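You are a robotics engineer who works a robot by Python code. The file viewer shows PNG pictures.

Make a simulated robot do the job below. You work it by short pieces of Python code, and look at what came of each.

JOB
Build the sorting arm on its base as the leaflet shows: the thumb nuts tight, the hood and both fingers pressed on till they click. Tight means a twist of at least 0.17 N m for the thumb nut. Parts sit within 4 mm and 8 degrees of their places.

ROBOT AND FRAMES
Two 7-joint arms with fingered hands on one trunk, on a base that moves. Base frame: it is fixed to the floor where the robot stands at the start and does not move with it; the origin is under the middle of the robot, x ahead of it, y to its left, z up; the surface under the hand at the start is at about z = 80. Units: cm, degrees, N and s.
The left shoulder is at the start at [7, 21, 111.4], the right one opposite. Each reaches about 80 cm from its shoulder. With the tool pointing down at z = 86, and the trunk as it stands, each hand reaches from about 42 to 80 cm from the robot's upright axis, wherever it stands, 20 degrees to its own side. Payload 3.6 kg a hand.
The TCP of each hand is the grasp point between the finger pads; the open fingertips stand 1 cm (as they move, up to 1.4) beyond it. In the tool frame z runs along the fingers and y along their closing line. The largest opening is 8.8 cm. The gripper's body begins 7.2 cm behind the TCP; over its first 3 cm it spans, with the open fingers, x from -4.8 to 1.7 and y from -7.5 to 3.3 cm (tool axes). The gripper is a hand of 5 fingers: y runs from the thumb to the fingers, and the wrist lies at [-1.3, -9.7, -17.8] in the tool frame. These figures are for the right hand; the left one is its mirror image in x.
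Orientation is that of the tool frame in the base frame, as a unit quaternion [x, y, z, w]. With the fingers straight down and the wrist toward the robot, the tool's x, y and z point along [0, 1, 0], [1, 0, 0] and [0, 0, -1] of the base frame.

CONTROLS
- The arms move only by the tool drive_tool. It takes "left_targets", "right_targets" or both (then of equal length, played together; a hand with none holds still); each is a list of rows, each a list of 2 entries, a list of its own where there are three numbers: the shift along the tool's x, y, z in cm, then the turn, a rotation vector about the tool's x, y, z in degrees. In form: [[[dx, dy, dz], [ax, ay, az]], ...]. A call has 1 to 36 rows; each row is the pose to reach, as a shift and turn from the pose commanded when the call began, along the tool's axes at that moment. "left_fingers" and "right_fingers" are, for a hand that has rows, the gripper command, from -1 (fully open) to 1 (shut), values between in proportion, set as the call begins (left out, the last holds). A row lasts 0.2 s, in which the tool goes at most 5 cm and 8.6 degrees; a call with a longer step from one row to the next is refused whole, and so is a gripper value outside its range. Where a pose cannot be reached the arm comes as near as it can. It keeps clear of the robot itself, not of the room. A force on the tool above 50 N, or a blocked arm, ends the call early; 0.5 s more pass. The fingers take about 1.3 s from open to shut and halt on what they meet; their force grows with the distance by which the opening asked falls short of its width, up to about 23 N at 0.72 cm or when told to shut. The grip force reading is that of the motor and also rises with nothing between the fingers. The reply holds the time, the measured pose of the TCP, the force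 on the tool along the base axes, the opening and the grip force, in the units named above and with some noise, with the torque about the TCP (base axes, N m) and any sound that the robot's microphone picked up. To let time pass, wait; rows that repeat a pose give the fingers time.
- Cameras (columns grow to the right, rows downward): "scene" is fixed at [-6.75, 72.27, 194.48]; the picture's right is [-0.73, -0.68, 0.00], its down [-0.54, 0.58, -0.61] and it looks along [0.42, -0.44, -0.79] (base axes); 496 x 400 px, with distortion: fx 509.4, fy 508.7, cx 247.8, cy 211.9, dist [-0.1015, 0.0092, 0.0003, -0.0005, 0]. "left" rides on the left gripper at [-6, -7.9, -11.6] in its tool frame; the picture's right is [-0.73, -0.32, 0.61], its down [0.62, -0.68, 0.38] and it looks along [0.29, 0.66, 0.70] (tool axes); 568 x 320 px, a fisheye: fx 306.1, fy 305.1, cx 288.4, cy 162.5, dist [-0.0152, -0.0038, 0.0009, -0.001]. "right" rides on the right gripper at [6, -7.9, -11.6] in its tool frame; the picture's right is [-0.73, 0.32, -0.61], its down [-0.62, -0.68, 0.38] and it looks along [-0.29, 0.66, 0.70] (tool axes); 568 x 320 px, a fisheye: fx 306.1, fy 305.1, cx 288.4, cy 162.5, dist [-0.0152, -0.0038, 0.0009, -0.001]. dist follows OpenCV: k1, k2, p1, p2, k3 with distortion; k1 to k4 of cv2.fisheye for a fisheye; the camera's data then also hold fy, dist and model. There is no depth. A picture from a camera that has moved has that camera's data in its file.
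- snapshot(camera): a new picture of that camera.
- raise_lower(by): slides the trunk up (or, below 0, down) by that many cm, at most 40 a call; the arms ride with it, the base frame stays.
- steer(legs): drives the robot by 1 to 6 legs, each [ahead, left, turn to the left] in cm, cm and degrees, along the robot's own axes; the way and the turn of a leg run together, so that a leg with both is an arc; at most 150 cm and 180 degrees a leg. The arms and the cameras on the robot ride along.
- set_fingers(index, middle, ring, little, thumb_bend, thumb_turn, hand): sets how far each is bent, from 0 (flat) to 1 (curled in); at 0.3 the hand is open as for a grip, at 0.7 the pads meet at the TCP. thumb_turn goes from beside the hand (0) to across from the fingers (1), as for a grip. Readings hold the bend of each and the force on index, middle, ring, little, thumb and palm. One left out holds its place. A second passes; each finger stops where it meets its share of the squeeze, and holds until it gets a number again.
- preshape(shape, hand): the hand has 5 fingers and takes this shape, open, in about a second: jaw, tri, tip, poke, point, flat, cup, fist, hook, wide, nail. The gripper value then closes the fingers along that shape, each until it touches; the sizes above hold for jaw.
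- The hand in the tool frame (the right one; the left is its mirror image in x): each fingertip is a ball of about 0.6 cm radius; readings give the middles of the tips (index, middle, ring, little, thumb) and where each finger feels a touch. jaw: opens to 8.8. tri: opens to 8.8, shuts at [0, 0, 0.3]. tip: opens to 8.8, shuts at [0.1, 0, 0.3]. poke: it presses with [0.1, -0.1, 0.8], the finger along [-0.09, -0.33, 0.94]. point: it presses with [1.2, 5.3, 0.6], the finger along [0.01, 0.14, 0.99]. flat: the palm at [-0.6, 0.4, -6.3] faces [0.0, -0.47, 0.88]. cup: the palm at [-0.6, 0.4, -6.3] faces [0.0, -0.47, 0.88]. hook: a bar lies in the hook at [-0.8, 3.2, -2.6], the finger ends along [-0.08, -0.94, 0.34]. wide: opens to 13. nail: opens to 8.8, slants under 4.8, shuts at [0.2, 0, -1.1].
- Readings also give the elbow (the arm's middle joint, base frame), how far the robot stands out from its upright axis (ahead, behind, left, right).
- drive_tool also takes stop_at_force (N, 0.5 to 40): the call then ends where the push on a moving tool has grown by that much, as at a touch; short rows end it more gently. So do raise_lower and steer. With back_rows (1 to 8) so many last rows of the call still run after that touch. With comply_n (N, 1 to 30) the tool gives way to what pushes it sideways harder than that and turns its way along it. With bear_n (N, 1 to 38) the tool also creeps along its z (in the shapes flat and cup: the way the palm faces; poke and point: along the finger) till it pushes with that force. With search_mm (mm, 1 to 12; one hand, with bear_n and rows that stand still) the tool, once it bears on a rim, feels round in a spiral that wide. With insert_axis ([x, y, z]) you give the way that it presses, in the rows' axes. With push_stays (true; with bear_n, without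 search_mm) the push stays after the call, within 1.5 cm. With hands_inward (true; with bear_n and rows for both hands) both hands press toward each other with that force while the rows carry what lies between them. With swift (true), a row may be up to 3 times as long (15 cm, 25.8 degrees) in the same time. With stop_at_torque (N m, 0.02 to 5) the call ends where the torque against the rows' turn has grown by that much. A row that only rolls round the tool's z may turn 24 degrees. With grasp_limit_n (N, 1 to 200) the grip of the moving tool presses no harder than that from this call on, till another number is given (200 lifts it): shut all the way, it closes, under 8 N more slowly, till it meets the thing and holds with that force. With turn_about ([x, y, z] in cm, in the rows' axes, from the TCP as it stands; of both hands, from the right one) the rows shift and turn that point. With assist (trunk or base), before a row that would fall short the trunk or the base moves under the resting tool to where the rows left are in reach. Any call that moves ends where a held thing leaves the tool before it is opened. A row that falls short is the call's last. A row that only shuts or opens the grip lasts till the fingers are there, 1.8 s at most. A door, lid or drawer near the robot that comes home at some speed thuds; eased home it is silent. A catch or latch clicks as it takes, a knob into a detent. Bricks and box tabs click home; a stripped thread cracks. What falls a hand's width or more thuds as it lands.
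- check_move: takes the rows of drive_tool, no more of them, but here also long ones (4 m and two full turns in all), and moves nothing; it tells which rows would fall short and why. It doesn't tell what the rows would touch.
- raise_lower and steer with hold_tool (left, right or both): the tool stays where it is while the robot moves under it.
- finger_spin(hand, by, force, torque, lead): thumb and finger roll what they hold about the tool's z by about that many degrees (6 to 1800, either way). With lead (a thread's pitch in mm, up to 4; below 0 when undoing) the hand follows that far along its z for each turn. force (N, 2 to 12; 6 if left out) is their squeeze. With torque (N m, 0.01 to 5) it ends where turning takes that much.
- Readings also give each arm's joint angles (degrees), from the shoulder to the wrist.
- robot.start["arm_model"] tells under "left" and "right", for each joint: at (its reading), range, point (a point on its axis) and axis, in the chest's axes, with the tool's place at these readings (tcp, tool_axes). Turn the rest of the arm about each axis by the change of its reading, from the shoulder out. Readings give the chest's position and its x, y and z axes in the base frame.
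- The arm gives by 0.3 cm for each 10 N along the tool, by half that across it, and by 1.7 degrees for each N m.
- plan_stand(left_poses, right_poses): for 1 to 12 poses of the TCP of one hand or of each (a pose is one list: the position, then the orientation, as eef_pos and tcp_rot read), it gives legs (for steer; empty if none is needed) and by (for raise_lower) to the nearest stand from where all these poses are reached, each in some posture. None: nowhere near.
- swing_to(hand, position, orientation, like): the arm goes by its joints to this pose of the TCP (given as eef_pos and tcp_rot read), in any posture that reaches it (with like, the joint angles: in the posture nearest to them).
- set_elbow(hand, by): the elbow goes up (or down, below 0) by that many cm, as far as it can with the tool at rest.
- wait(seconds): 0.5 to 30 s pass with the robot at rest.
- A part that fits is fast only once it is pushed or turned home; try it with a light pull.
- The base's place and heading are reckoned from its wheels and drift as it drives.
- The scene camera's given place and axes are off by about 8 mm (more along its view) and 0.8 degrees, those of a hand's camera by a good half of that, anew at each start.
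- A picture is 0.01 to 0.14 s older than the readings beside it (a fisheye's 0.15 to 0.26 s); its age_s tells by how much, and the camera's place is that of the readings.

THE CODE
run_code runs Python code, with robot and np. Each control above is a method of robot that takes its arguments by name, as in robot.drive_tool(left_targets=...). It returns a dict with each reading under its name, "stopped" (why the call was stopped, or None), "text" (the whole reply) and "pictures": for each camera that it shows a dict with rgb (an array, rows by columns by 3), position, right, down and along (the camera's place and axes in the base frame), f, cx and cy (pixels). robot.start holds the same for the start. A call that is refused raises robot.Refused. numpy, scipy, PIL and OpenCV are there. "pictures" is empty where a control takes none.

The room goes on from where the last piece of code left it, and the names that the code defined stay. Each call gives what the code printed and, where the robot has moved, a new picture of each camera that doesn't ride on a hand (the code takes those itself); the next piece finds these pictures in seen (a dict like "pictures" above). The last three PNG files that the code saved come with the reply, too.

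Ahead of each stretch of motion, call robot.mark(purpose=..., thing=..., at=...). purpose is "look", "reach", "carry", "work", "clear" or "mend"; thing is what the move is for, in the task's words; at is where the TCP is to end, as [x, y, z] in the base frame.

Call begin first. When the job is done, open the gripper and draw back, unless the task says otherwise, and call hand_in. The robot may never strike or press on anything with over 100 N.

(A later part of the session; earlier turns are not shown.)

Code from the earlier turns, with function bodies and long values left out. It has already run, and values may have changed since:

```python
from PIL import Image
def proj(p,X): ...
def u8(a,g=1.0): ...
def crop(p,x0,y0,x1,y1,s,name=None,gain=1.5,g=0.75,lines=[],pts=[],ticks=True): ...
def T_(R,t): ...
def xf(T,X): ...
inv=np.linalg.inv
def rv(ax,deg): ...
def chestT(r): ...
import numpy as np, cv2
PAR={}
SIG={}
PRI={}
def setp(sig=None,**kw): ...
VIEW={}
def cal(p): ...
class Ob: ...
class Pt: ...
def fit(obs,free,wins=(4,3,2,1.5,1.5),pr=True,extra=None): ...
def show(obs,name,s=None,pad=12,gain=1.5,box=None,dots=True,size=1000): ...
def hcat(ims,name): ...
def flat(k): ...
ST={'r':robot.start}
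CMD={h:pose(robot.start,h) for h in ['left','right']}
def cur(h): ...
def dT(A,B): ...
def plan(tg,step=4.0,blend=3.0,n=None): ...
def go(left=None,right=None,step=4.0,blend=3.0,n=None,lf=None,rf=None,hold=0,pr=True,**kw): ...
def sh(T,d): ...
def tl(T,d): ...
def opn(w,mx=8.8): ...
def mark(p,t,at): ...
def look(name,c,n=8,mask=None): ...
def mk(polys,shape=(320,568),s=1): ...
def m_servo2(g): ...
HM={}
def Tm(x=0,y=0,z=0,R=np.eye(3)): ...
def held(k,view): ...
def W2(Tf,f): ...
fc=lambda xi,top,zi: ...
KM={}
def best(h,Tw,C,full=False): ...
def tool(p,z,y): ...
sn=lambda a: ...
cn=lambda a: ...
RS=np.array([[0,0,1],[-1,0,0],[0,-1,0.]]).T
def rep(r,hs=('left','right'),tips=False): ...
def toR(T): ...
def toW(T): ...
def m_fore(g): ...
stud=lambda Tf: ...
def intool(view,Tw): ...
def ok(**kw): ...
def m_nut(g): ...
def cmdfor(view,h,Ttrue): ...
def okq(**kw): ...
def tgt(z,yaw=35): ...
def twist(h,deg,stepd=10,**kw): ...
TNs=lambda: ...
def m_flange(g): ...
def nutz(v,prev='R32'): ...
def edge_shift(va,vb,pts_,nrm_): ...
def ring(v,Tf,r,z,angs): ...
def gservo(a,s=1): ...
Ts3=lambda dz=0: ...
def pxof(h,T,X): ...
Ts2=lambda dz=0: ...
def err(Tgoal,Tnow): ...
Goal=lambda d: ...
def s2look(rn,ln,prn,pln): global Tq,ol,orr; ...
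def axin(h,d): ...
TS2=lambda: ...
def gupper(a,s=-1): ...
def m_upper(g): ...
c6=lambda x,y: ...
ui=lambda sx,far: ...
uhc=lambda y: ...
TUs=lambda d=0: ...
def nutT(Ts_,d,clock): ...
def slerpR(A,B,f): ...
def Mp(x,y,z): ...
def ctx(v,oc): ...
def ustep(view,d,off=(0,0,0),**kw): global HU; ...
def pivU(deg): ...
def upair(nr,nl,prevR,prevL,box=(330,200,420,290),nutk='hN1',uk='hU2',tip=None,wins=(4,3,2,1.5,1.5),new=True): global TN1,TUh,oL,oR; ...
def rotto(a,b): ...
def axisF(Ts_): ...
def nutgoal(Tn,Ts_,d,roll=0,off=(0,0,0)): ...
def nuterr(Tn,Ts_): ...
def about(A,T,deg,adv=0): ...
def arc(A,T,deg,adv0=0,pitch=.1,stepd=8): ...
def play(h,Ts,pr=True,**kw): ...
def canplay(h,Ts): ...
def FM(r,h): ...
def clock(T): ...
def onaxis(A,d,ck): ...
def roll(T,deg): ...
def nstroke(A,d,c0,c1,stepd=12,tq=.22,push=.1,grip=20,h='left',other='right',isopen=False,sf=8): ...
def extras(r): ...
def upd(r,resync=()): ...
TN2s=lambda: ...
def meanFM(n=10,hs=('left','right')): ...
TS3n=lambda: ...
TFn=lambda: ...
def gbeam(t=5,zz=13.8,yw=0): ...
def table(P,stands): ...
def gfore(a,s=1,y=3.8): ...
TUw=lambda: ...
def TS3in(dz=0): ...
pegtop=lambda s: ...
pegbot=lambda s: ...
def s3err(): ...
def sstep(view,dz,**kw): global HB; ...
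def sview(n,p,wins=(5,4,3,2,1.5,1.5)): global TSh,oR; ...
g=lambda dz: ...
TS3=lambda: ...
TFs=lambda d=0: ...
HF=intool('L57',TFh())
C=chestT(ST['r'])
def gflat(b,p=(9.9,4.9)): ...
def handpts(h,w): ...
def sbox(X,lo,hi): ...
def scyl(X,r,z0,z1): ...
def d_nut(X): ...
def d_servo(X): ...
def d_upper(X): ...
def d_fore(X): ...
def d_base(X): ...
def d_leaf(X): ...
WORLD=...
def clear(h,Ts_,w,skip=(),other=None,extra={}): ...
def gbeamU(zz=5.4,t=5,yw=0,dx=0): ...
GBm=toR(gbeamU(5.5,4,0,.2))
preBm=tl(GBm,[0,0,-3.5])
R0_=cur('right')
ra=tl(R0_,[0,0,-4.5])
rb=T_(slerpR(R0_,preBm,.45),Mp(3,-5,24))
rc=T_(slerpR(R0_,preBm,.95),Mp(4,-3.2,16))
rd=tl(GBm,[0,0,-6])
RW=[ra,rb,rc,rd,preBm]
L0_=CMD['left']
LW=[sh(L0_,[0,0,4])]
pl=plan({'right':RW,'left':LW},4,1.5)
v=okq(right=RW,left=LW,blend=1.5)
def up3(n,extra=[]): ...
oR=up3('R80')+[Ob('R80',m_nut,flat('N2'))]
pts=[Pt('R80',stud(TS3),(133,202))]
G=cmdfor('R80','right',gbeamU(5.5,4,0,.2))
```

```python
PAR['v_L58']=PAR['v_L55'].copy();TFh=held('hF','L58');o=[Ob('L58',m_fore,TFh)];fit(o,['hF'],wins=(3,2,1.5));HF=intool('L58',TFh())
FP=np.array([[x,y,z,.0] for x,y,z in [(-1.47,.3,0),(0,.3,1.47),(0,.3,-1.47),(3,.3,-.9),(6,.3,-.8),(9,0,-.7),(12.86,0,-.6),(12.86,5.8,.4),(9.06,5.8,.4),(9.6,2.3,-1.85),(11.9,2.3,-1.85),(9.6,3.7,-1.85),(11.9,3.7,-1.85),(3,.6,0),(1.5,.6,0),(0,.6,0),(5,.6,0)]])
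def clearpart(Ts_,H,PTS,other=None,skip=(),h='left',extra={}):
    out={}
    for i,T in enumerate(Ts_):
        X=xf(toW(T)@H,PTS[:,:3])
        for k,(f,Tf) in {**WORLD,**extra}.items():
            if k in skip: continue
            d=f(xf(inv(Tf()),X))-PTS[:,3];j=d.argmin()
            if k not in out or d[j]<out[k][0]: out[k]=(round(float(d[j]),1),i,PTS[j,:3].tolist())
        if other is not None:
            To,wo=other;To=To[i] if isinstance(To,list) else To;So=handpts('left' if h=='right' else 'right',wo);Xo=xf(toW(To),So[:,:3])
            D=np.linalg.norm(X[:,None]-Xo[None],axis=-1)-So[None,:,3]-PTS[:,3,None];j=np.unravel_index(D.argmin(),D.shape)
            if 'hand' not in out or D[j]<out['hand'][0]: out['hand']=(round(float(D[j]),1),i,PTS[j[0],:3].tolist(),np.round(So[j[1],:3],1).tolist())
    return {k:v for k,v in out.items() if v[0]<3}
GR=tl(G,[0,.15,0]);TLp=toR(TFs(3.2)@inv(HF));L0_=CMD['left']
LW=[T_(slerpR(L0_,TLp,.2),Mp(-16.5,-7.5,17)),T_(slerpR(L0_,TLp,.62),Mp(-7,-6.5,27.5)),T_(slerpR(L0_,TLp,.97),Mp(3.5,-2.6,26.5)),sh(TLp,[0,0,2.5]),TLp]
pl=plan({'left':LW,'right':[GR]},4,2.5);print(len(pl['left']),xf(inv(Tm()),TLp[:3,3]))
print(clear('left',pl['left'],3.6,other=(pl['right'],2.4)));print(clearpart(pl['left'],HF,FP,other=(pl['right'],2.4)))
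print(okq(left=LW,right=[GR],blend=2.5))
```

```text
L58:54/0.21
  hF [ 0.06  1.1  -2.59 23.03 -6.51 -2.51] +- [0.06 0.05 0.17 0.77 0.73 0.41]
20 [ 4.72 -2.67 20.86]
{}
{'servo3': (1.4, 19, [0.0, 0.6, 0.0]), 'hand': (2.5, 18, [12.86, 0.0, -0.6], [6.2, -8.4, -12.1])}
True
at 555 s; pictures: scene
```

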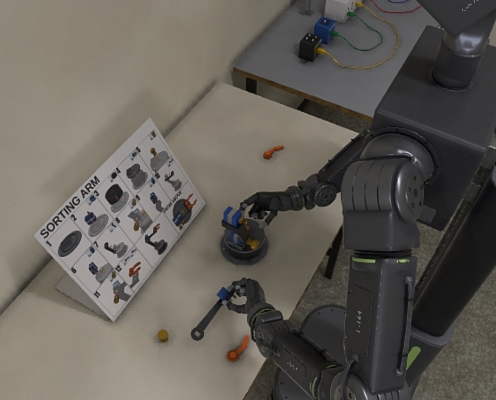

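```python
mark('carry','forearm',TLp)
r=go(left=LW,right=[GR],blend=2.5,step=3.2,hold=1,rf=opn(2.6));rep(r,['left'],tips=True)
look('R81','right',mask=HM['rightU']);look('L59','left',mask=HM['leftF'])
Image.fromarray(u8(VIEW['R81']['rgb']*1.5,.7)).resize((1136,640),Image.BICUBIC).save('a.png');Image.fromarray(u8(VIEW['L59']['rgb']*1.5,.7)).resize((1136,640),Image.BICUBIC).save('b.png')
```

```text
left pos [ 43.44  11.41 101.33] z [-0.77 -0.09 -0.63] yaw -77.8 F [0.2, 0.9, 0.1] M [0.03, 0.03, -0.02] w 2.41 gf 17.8 q [60, 20, -90, 70, 123, -76, -33] dcmd [-0.07 -0.07 -0.38  0.04 -0.1   0.14]
  touch [[-0.8, 1.91, 0.44], [0.2, 1.96, -0.55], None, None, [-0.17, -1.83, 0.25]] [15.8, 0.4, 0.0, 0.1, 16.1, 0.0]
right pos [41.22 20.71 93.81] z [-0.18  0.98 -0.04] yaw 10.6 F [-0.7, -0.1, 0.8] M [0.01, 0.02, 0.04] w 2.55 gf 0.1 q [11, 21, -71, 78, 45, 28, 65] dcmd [-0.1  -0.06  0.17 -0.02  0.13 -0.21]
left pos [ 43.44  11.41 101.33] z [-0.77 -0.09 -0.63] yaw -77.8 F [0.2, 0.9, 0.1] M [0.03, 0.03, -0.02] w 2.41 gf 17.8 q [60, 20, -90, 70, 123, -76, -33] dcmd [-0.07 -0.07 -0.38  0.04 -0.1   0.14]
  touch [[-0.8, 1.91, 0.44], [0.2, 1.96, -0.55], None, None, [-0.17, -1.83, 0.25]] [15.8, 0.4, 0.0, 0.1, 16.1, 0.0]
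  tips [[-0.76, 2.19, 0.42], [0.69, 1.23, 0.31], [2.14, -0.37, -5.49], [3.09, -0.44, -5.91], [-0.1, -2.16, 0.16]]
at 561 s; pictures: scene, a.png, b.png
```

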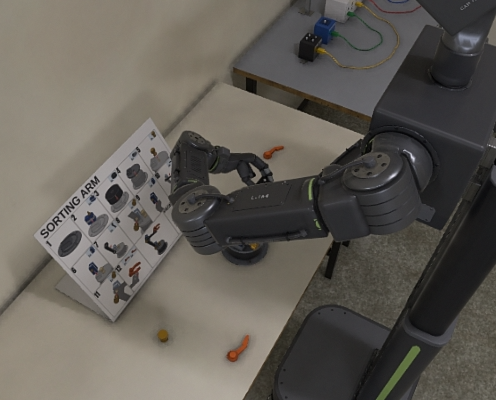

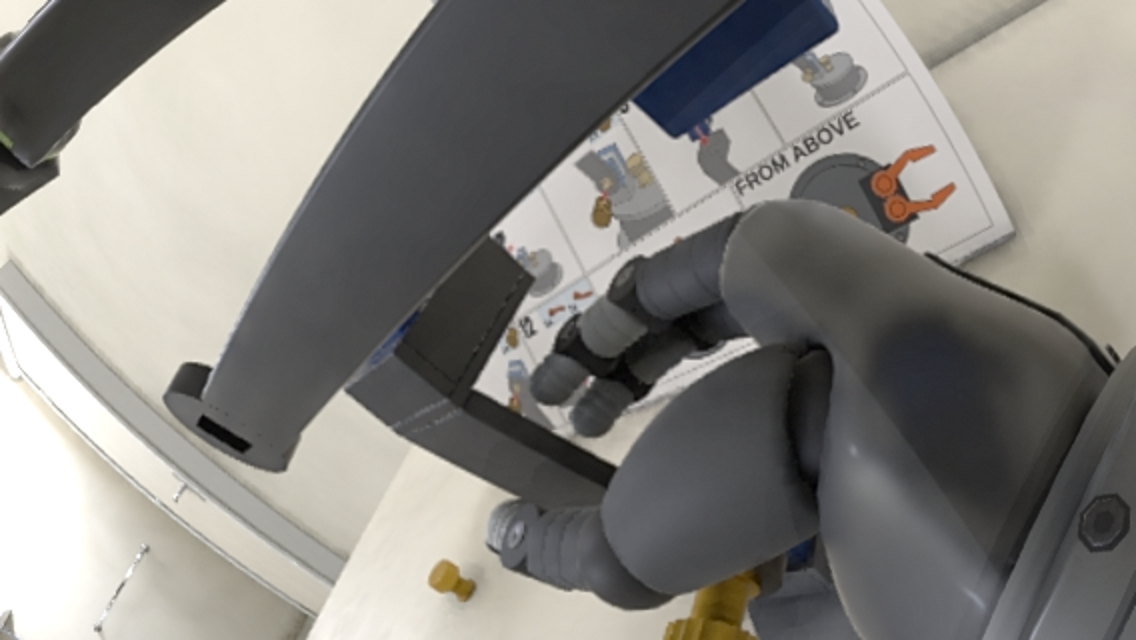

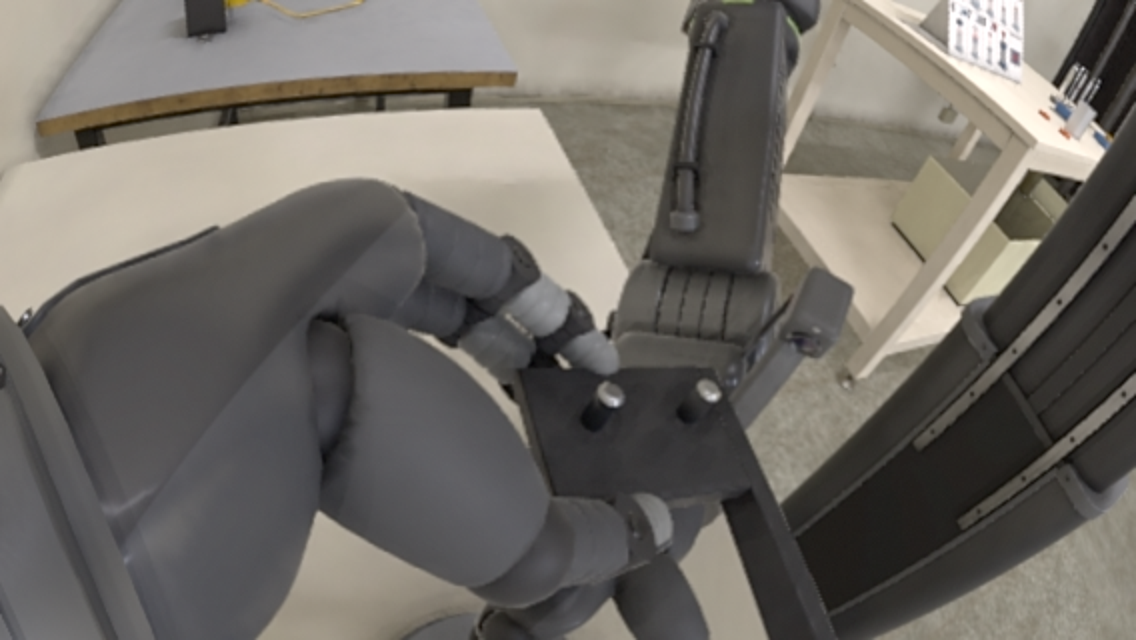

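```python
mark('reach','upper arm',CMD['right'])
r=upd(robot.drive_tool(right_targets=[[[0,0,0],[0,0,0]]],right_fingers=1.0,grasp_limit_n=9));rep(r,['right'],tips=True);print(FM(r,'right'))
look('R82','right',mask=HM['rightU']);look('L60','left',mask=HM['leftF'])
Image.fromarray(u8(VIEW['R82']['rgb']*1.8,.7)).resize((1136,640),Image.BICUBIC).save('a.png')
PAR['v_L60']=np.zeros(6);TFh=held('hF','L60');SIG['hF']=np.array([4,4,4,25,25,25.])
hcat([crop(VIEW['L60'],240,160,420,320,5,gain=2.5),crop(VIEW['R82'],70,110,280,260,5,gain=2.5)],'b.png')
```

```text
right pos [41.21 20.72 93.82] z [-0.18  0.98 -0.04] yaw 10.6 F [-0.28, -0.1, -0.09] M [0.0, 0.0, 0.03] w 0.08 gf 9.1 q [11, 21, -71, 78, 46, 28, 65] dcmd [-0.09 -0.07  0.18 -0.02  0.13 -0.21]
  touch [[0.77, 0.28, 0.29], [-0.69, 0.23, 0.36], None, None, [-0.01, -0.45, 0.21]] [4.0, 5.1, 0.0, 0.0, 9.8, 0.1]
  tips [[0.73, 0.66, 0.35], [-0.79, 0.63, 0.44], [-2.02, -0.58, -5.15], [-2.98, -0.66, -5.6], [-0.02, -0.89, 0.3]]
(array([ 0. , -0.3, -0.1]), array([0.  , 0.  , 0.03]))
at 563 s; pictures: scene, a.png, b.png
```

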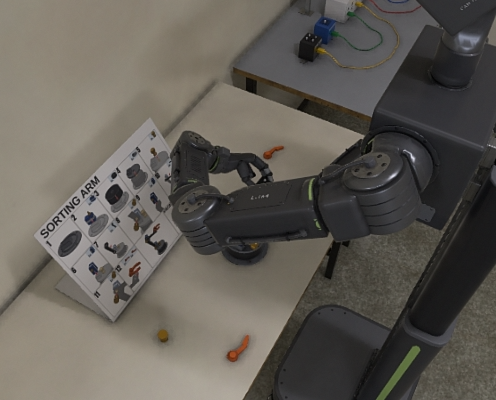

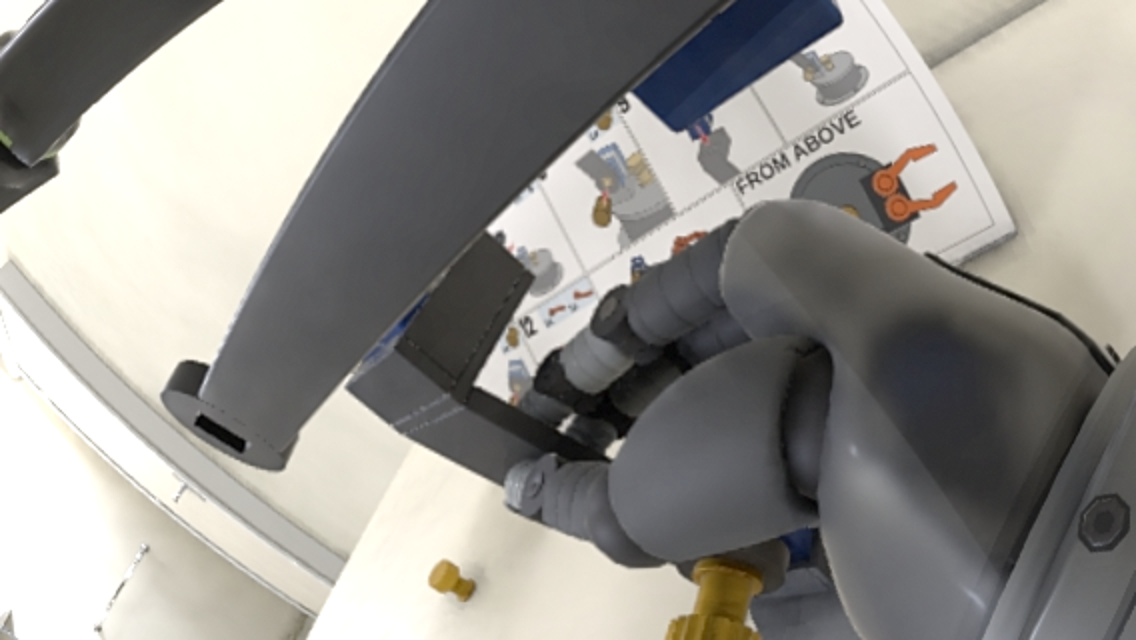

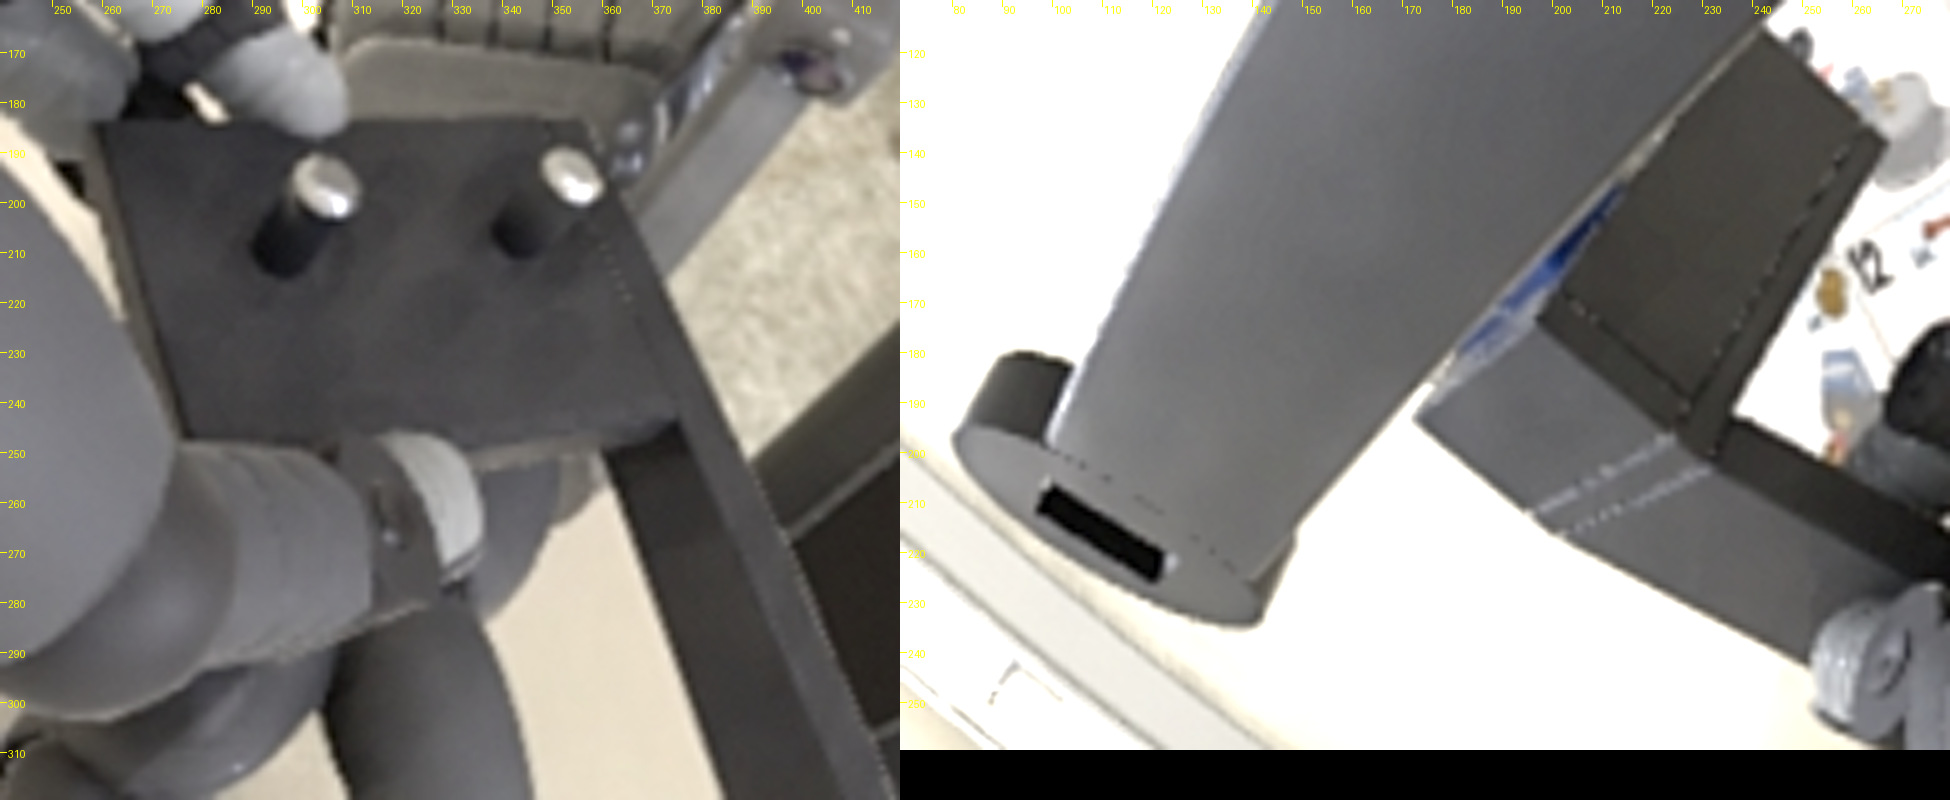

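```python
HM['rightB']=mk([[(500,470),(540,450),(610,455),(640,400),(700,360),(720,250),(760,195),(850,200),(1136,360),(1136,640),(790,640),(780,545),(660,570),(500,520)],[(520,400),(540,350),(600,290),(745,205),(750,340),(640,415),(610,455),(560,425)]],s=2)
VIEW['R82']['mask']=HM['rightB'];PAR['v_R82']=PAR['v_R80'].copy();PRI['v_R82']=PAR['v_R80'].copy()
SIG['v_R82']=np.array([.15,.15,.15,.25,.25,.25]);SIG['v_L60']=np.array([.25,.25,.25,.35,.35,.35])
TN2f=lambda:TUw()@T_(RS,[0,0,0])
ptsL=[Pt('L60',W2(TFh,fc(1,0,1)),(356.3,183.3)),Pt('L60',W2(TFh,fc(1,1,1)),(259.5,183.5)),Pt('L60',W2(TFh,pegtop(-1)),(354.3,193.5)),Pt('L60',W2(TFh,pegtop(1)),(304.5,195.8)),Pt('L60',W2(TFh,pegbot(-1)),(343.3,206)),Pt('L60',W2(TFh,pegbot(1)),(295.3,210))]
hc=lambda sx,sz:(lambda:[sx*PAR['fh'][2],0,sz*PAR['fh'][2]])
ptsR=[Pt('R82',W2(TFh,hc(1,1)),(99.2,205.3)),Pt('R82',W2(TFh,hc(-1,1)),(96,212)),Pt('R82',W2(TFh,hc(-1,-1)),(121,226.5)),Pt('R82',W2(TFh,hc(1,-1)),(124.8,220.8))]
fit(ptsL+ptsR,['hF','v_L60'],wins=(3,3,3))
oR=[Ob('R82',m_upper,TUw,occ=[(m_fore,TFh)]),Ob('R82',m_fore,TFh),Ob('R82',m_nut,flat('N2')),Ob('R82',m_nut,TN2f)]
oL=[Ob('L60',m_fore,TFh)]
setp([.1,.1,.1,.1,.1],fm=PAR['fm'].copy());setp([.05],fz=PAR['fz'].copy());setp([.02,.03,.02,.05,.05],fh=PAR['fh'].copy())
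fit(oR+oL+ptsL[2:4],['hF','v_L60','v_R82','useat','fm','fz','fh'],wins=(5,4,3,2,1.5));print(PAR['v_L60'],PAR['v_R82'])
show(oR,'a.png',box=(70,0,430,320),s=3,gain=2.2);show(oL,'b.png',box=(240,160,430,320),s=5,gain=2.5)
print('err',err(TFs(0),TFh()))
```

```text
L60:2/0.46 L60:2/0.21 L60:2/0.10 L60:2/0.55 L60:2/0.76 L60:2/0.13 R82:2/0.02 R82:2/0.41 R82:2/0.48 R82:2/0.38
  hF [ 0.09  1.5  -2.93 31.16 -6.63 -2.71] +- [0.05 0.07 0.11 0.43 0.54 0.37]
R82:88/0.21 R82:88/0.28 R82:74/0.16 R82:28/0.59 L60:60/0.34 L60:2/0.36 L60:2/0.11
  hF [ 0.01  1.38 -2.73 31.4  -5.92 -1.87] +- [0.04 0.04 0.07 0.35 0.31 0.29]
  useat [-0.04  0.06 -0.06 -0.1   1.04 -0.76] +- [0.07 0.06 0.06 0.3  0.31 0.35]
  fm [10.73  1.1   3.    0.63  2.15] +- [0.08 0.03 0.09 0.09 0.06]
  fz [0.1] +- [0.02]
  fh [1.48 0.59 0.59 1.03 0.68] +- [0.01 0.02 0.01 0.02 0.01]
[ 0.33 -0.29  0.16 -0.03  0.   -0.24] [-0.28 -0.09 -0.12  0.   -0.13  0.13]
err [ 0.13 -3.25  0.04  8.46  0.95 -0.81]
at 563 s; pictures: a.png, b.png
```

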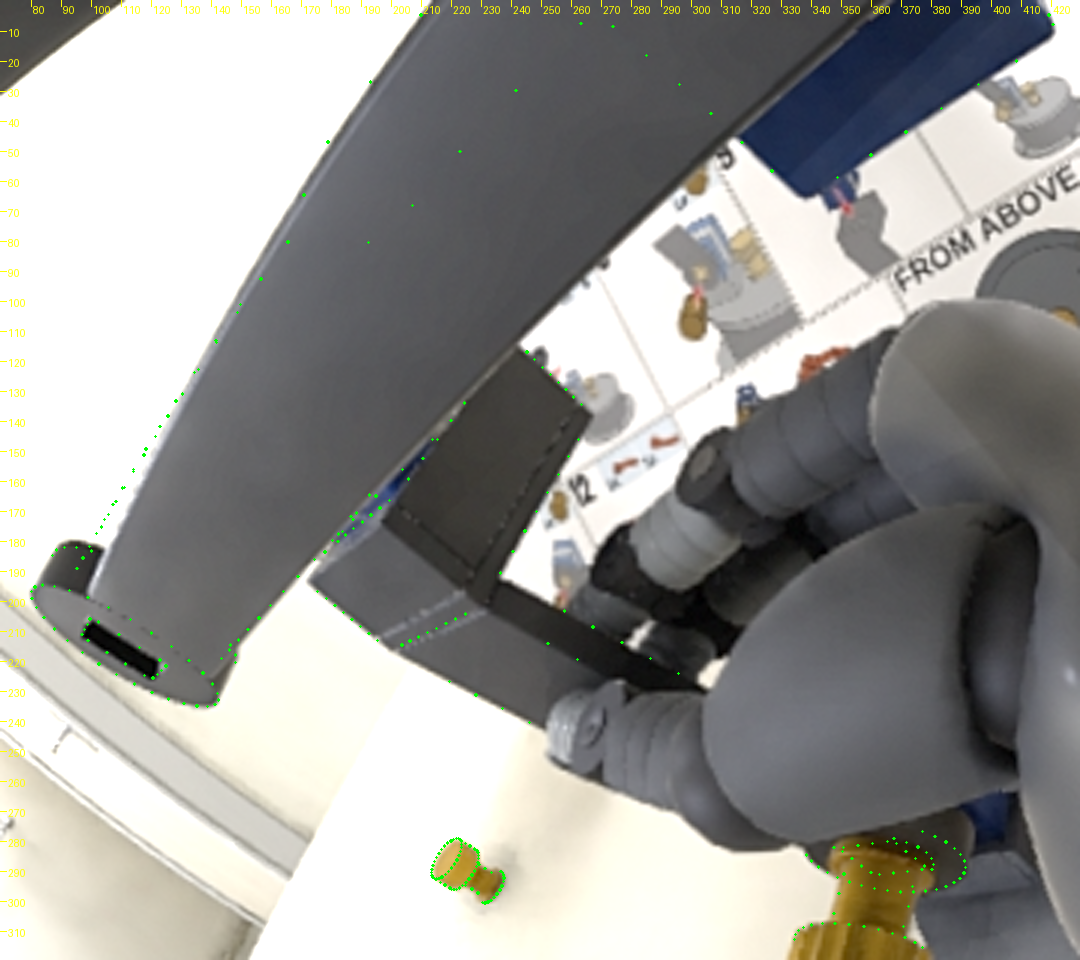

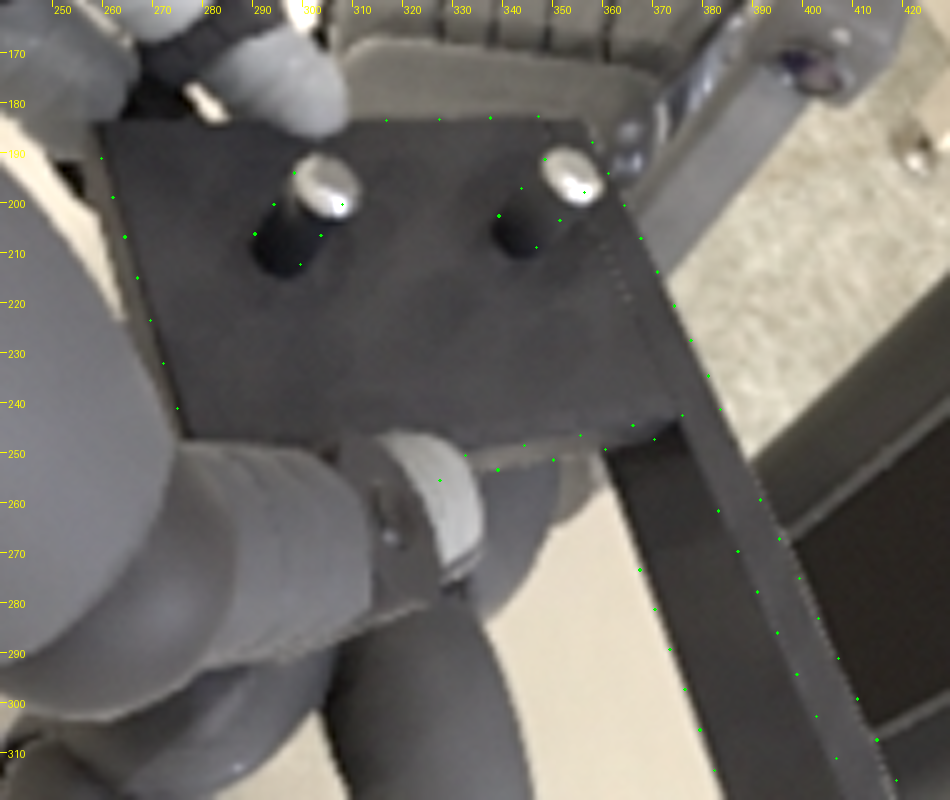

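```python
hF60=PAR['hF'].copy();HF=intool('L60',TFh());vL60=PAR['v_L60'].copy()
for v in ('L59','L60'):
    o=[Ob(v,m_fore,held('hF',v))];PAR['hF']=hF60.copy();fit(o+[],['hF'],wins=(2,1.5,1.5))
PAR['hF']=hF60.copy()
C=chestT(ST['r']);print(KM['left']['rg'].tolist())
for comp in (0,4,8.5):
    for d in (2.0,0):
        G=TFs(d)@T_(rv([1,0,0],8.46-comp),[0,0,0]);T=cmdfor('L60','left',G@inv(HF))
        print(comp,d,best('left',T,C,True)[:2],okq(left=T))
```

```text
L59:59/0.32
  hF [ 0.06  1.41 -2.82 30.37 -6.02 -2.27] +- [0.06 0.05 0.15 0.75 0.62 0.43]
L60:60/0.31
  hF [ 0.07  1.38 -2.86 30.32 -6.24 -2.11] +- [0.06 0.05 0.14 0.69 0.65 0.43]
[[-66.0, 170.0], [-23.0, 147.0], [-147.0, 147.0], [2.0, 144.0], [-164.0, 164.0], [-81.0, 81.0], [-172.0, 172.0]]
0 2.0 (17, array([  81.,   12., -129.,   66.,  -16.,   64.,  125.])) True
0 0 (12, array([  80.,    9., -131.,   59.,  -12.,   69.,  122.])) True
4 2.0 (12, array([  81.,    8., -135.,   60.,   -7.,   69.,  121.])) True
4 0 (7, array([  79.,    5., -137.,   52.,   -4.,   74.,  120.])) True
8.5 2.0 (5, array([  79.,    4., -140.,   53.,    1.,   76.,  120.])) True
8.5 0 (-1, array([  77.,    1., -141.,   43.,    2.,   82.,  119.])) left hand would fall short: row 2 (row 2: joint 5, 6 at its end (1 is at the shoulder); short by 0.3 cm and 1.0 degrees; the last pose is in re
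at 563 s; pictures: scene
```

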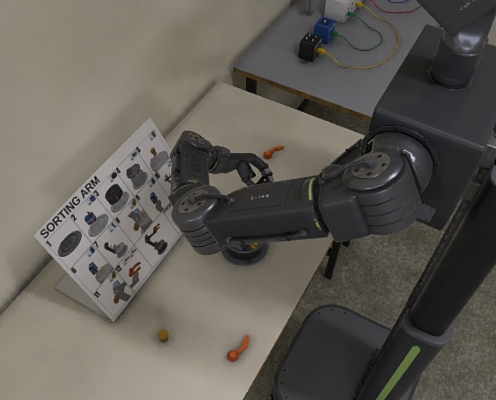

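```python
RES=1.5
def fgoal(d,off=(0,0,0),res=None): return sh(TFs(d),Tm()[:3,:3]@np.array(off,float))@T_(rv([1,0,0],RES if res is None else res),[0,0,0])
print([ (res,okq(left=[cmdfor('L60','left',fgoal(2,res=res)@inv(HF)),cmdfor('L60','left',fgoal(-.2,res=res)@inv(HF))])) for res in (1.5,2.5)])
def fview(nr,nl,pr_,pl_,wins=(5,4,3,2,1.5),new=True,tip=None,free3=False,box=(80,130,220,250)):
    global TFh,oR,oL,HF
    if new:
        look(nr,'right',mask=HM['rightB']);look(nl,'left',mask=HM['leftF'])
        SIG['v_'+nr]=np.array([.05,.05,.05,.1,.1,.1]);SIG['v_'+nl]=np.array([.15,.15,.15,.25,.25,.25])
        for n,p in ((nr,pr_),(nl,pl_)): PAR['v_'+n]=PAR['v_'+p].copy();PRI['v_'+n]=PAR['v_'+p].copy()
    TFh=held('hF',nl)
    oR=[Ob(nr,m_upper,TUw,occ=[(m_fore,TFh),(m_servo2,TS3)]),Ob(nr,m_fore,TFh,occ=[(m_servo2,TS3)]),Ob(nr,m_nut,flat('N2')),Ob(nr,m_nut,TN2f),Ob(nr,m_servo2,TS3,occ=[(m_fore,TFh),(m_upper,TUw)])]
    oL=[Ob(nl,m_fore,TFh)]
    pts=[Pt(nr,lambda:xf(TS3(),[PAR['sv'][3],0,PAR['sv'][2]+2.2]),tip)] if tip else []
    fit(oR+oL+pts,['hF','v_'+nl,'v_'+nr,'useat']+(['s3'] if free3 else []),wins=wins)
    HF=intool(nl,TFh());print('err',err(TFs(0),TFh()))
    show(oR,'a.png',box=box,s=8,gain=2.2);crop(VIEW[nr],*box,8,'b.png',gain=1.6,g=.6)
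T=cmdfor('L60','left',fgoal(2.1)@inv(HF));mark('carry','forearm',T)
if ok(left=T): r=go(left=T,n=6,hold=2,stop_at_force=3)
fview('R83','L61','R82','L60')
```

```text
[(1.5, True), (2.5, True)]
left pos [ 44.73  11.77 100.93] z [-0.84 -0.13 -0.53] yaw -77.6 F [-0.14, 0.15, -0.75] M [-0.03, -0.08, 0.0] w 2.36 gf 18.0 q [63, 14, -98, 56, 136, -81, -41] dcmd [-0.08  0.14 -0.28 -0.04 -0.21 -0.11]
  touch [[-0.75, 1.86, 0.48], None, None, None, [-0.13, -1.83, 0.21]] [15.3, 0.4, 0.0, 0.1, 15.4, 0.1]
R83:83/0.19 R83:88/0.34 R83:73/0.18 R83:28/0.35 R83:0/0.00 L61:56/0.45
  hF [ 0.01  1.59 -2.89 31.77 -6.76 -2.52] +- [0.04 0.04 0.07 0.34 0.24 0.21]
  useat [-0.03  0.05 -0.05 -0.17  1.03 -0.75] +- [0.04 0.04 0.03 0.23 0.31 0.33]
err [-0.   -2.03 -0.24  1.86 -0.77 -0.33]
at 565 s; pictures: scene, a.png, b.png
```

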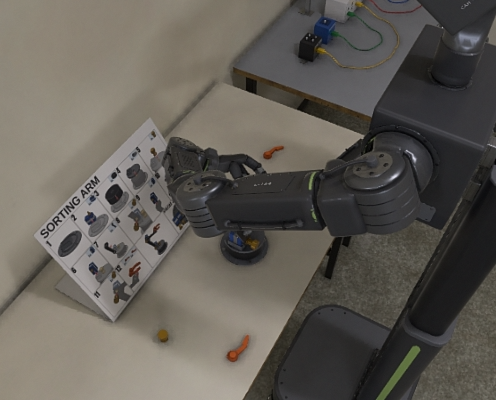

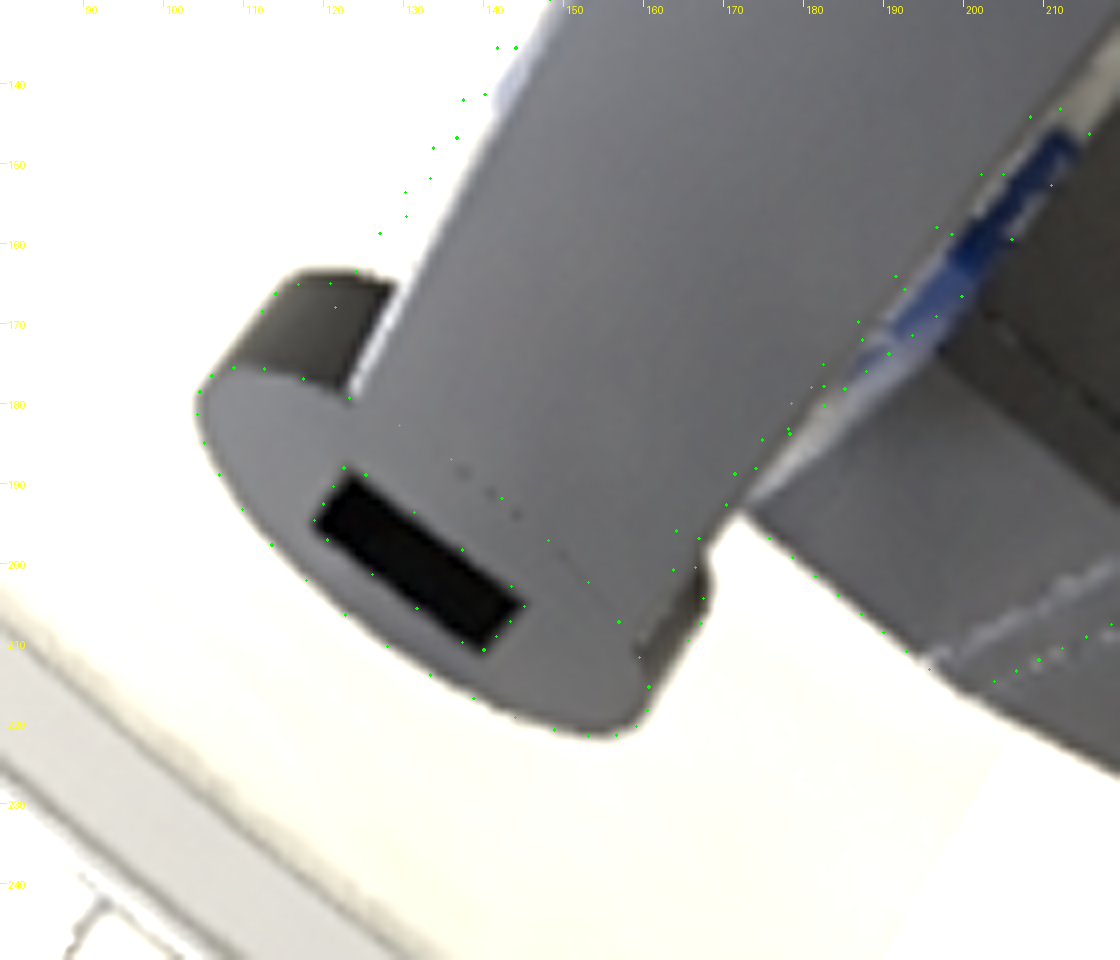

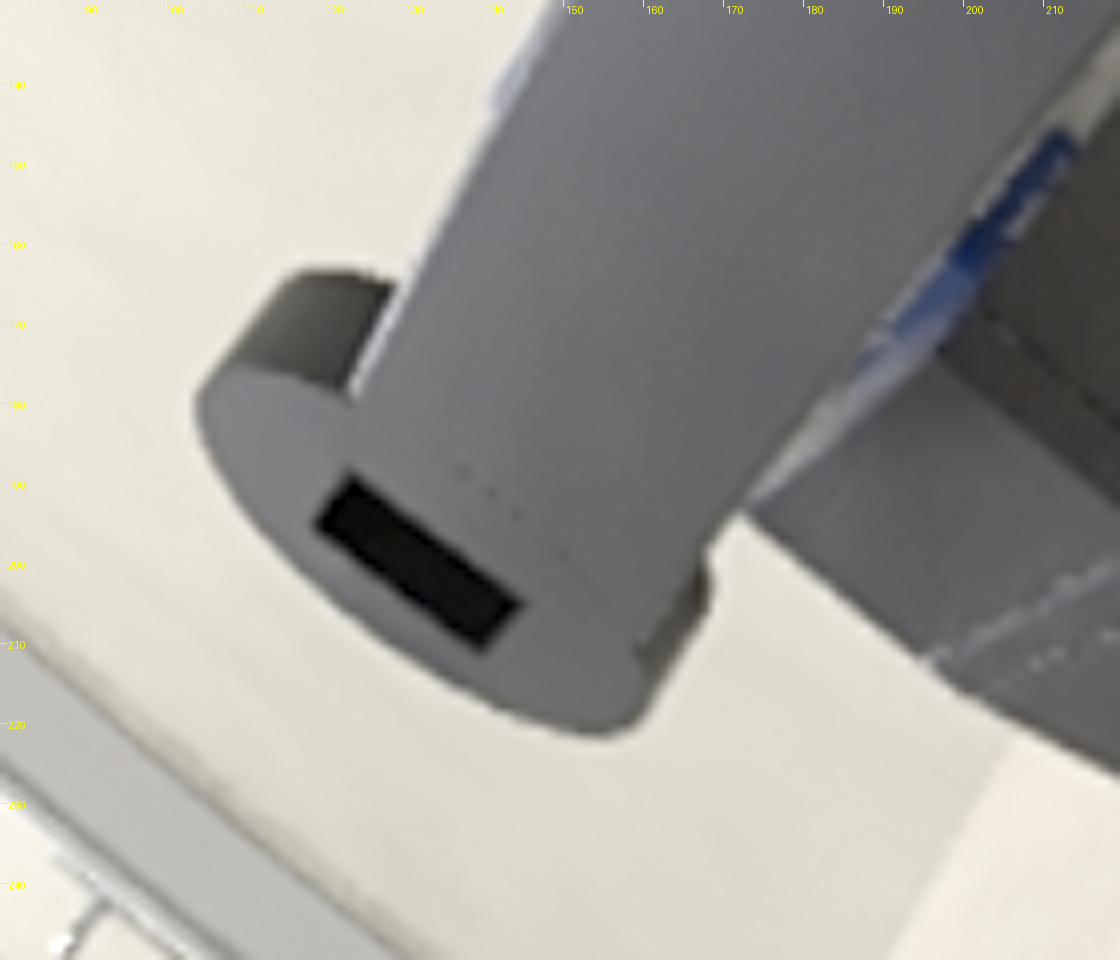

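```python
Ts_=[cmdfor('L61','left',fgoal(d,res=2.0)@inv(HF)) for d in (2.0,2.0,1.85,1.6,1.35,1.1,.95,.95,.95)]
print(canplay('left',Ts_));mark('carry','forearm',Ts_[-1])
r=play('left',Ts_,stop_at_force=2.5);print(FM(r,'left'),FM(r,'right'))
fview('R84','L62','R83','L61',box=(100,120,240,240))
```

```text
True
left pos [ 45.74  12.15 101.06] z [-0.83 -0.13 -0.54] yaw -77.1 F [-0.21, 0.14, -0.56] M [0.0, -0.01, 0.04] w 2.36 gf 17.7 q [67, 12, -105, 53, 144, -80, -44] dcmd [-0.13  0.04 -0.22 -0.17 -0.05 -0.07]
  touch [[-0.85, 1.89, 0.45], None, None, None, [-0.09, -1.82, 0.16]] [15.2, 0.4, 0.1, 0.0, 15.4, 0.0]
(array([-0.2, -0.2, -0.6]), array([ 0.01, -0.  ,  0.04])) (array([ 0. , -0.5,  0.3]), array([ 0.02, -0.05, -0.02]))
R84:87/0.29 R84:87/0.44 R84:74/0.19 R84:28/0.57 R84:6/0.39 L62:55/0.39
  hF [-0.01  1.66 -2.84 32.16 -6.65 -2.85] +- [0.04 0.04 0.08 0.36 0.25 0.24]
  useat [-0.01  0.04 -0.03 -0.34  0.97 -0.71] +- [0.04 0.04 0.03 0.24 0.3  0.33]
err [-0.03 -0.95 -0.03  2.61 -0.11 -0.1 ]
at 568 s; pictures: scene, a.png, b.png
```

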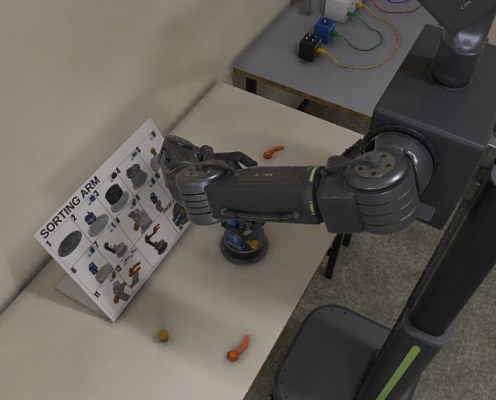

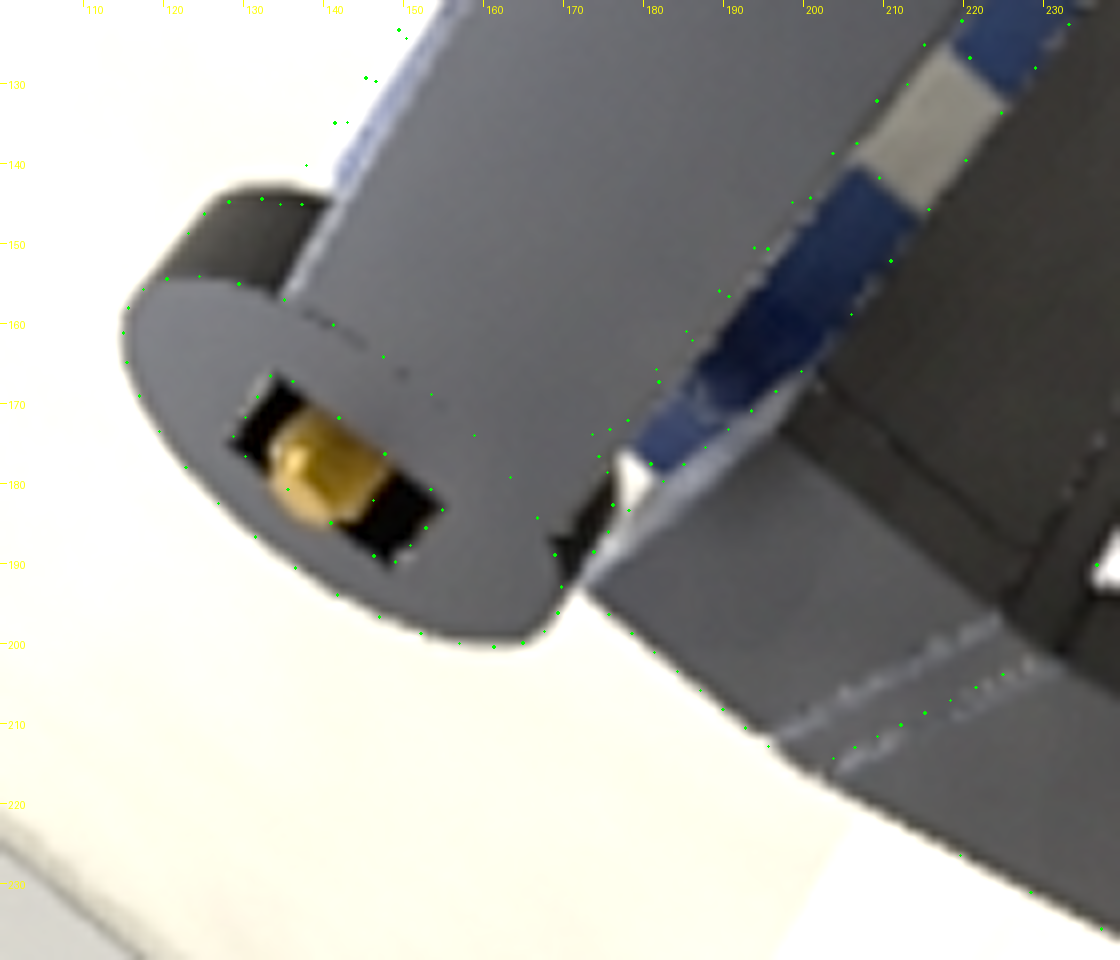

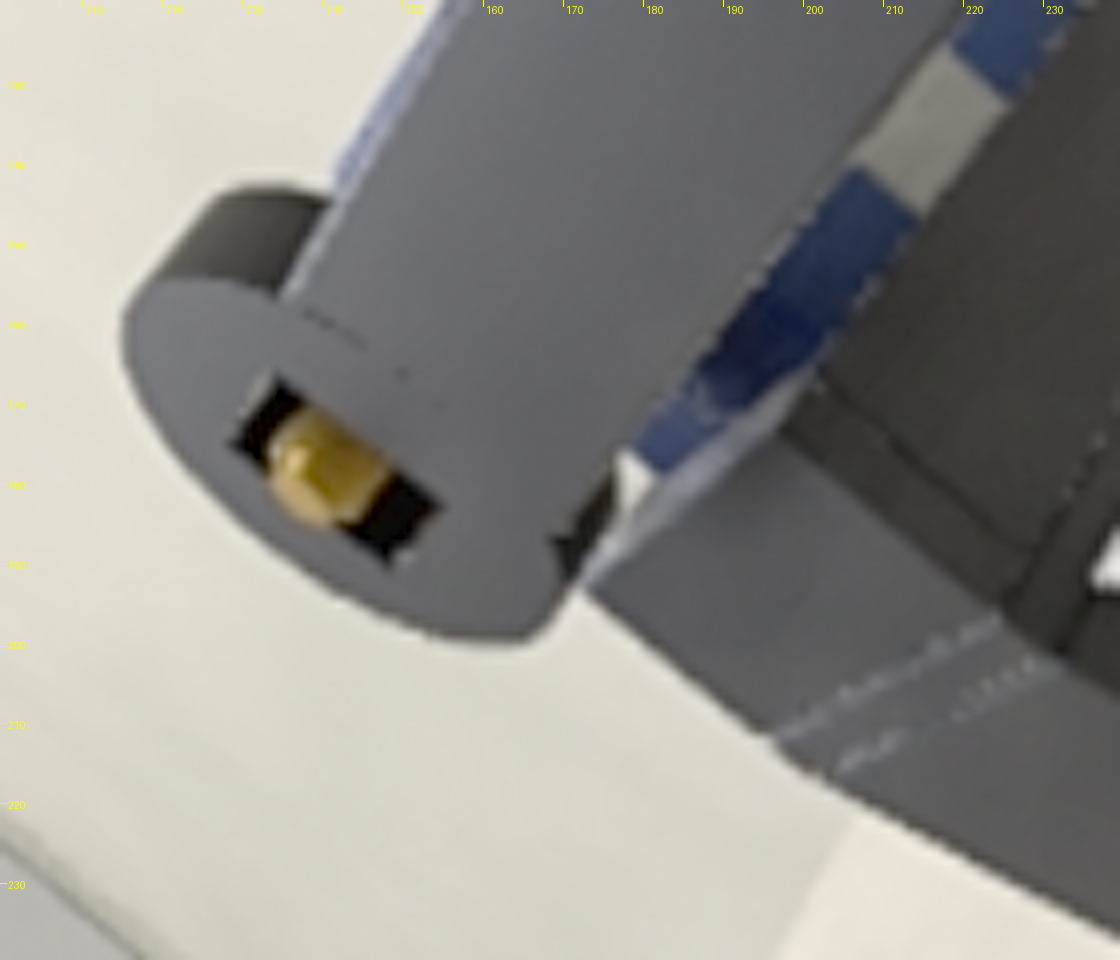

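```python
print(proj(cal('R84'),xf(TS3(),[PAR['sv'][3],0,PAR['sv'][2]+2.2])))
Ts_=[cmdfor('L62','left',fgoal(d,(0,0,.03),res=2.6)@inv(HF)) for d in (.85,.72,.6,.48,.36,.25,.25,.25)]
print(canplay('left',Ts_));mark('work','forearm',Ts_[-1])
r=play('left',Ts_,stop_at_force=2.5);print(FM(r,'left'),FM(r,'right'))
fview('R85','L63','R84','L62',box=(100,110,240,230),free3=True)
```

```text
[[138.95 180.82]]
True
left pos [ 46.38  12.27 101.14] z [-0.83 -0.13 -0.54] yaw -77.1 F [-0.32, 0.05, -0.44] M [-0.04, -0.01, 0.03] w 2.36 gf 18.3 q [69, 10, -110, 50, 149, -80, -47] dcmd [-0.19  0.05 -0.18 -0.09 -0.03  0.02]
  touch [[-0.72, 1.85, 0.42], [0.28, 1.41, 0.39], None, None, [-0.1, -1.85, 0.21]] [15.1, 0.6, 0.0, 0.1, 15.3, 0.1]
(array([-0.1, -0.3, -0.4]), array([ 0.  , -0.04,  0.03])) (array([-0.5,  0.2,  0.1]), array([ 0.02,  0.03, -0.05]))
R85:85/0.22 R85:91/0.31 R85:74/0.15 R85:28/0.54 R85:19/0.14 L63:53/0.42
  hF [-0.02  1.37 -2.75 31.91 -6.69 -1.42] +- [0.04 0.04 0.08 0.37 0.25 0.24]
  useat [ 0.02  0.04 -0.01 -0.41  0.72 -0.69] +- [0.04 0.04 0.03 0.23 0.3  0.33]
  s3 [ 0.08  0.05 -0.06 -0.13  0.63  0.77] +- [0.05 0.07 0.06 1.23 0.59 1.48]
err [-0.08 -0.44 -0.04  4.07 -0.14  1.39]
at 570 s; pictures: scene, a.png, b.png
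```

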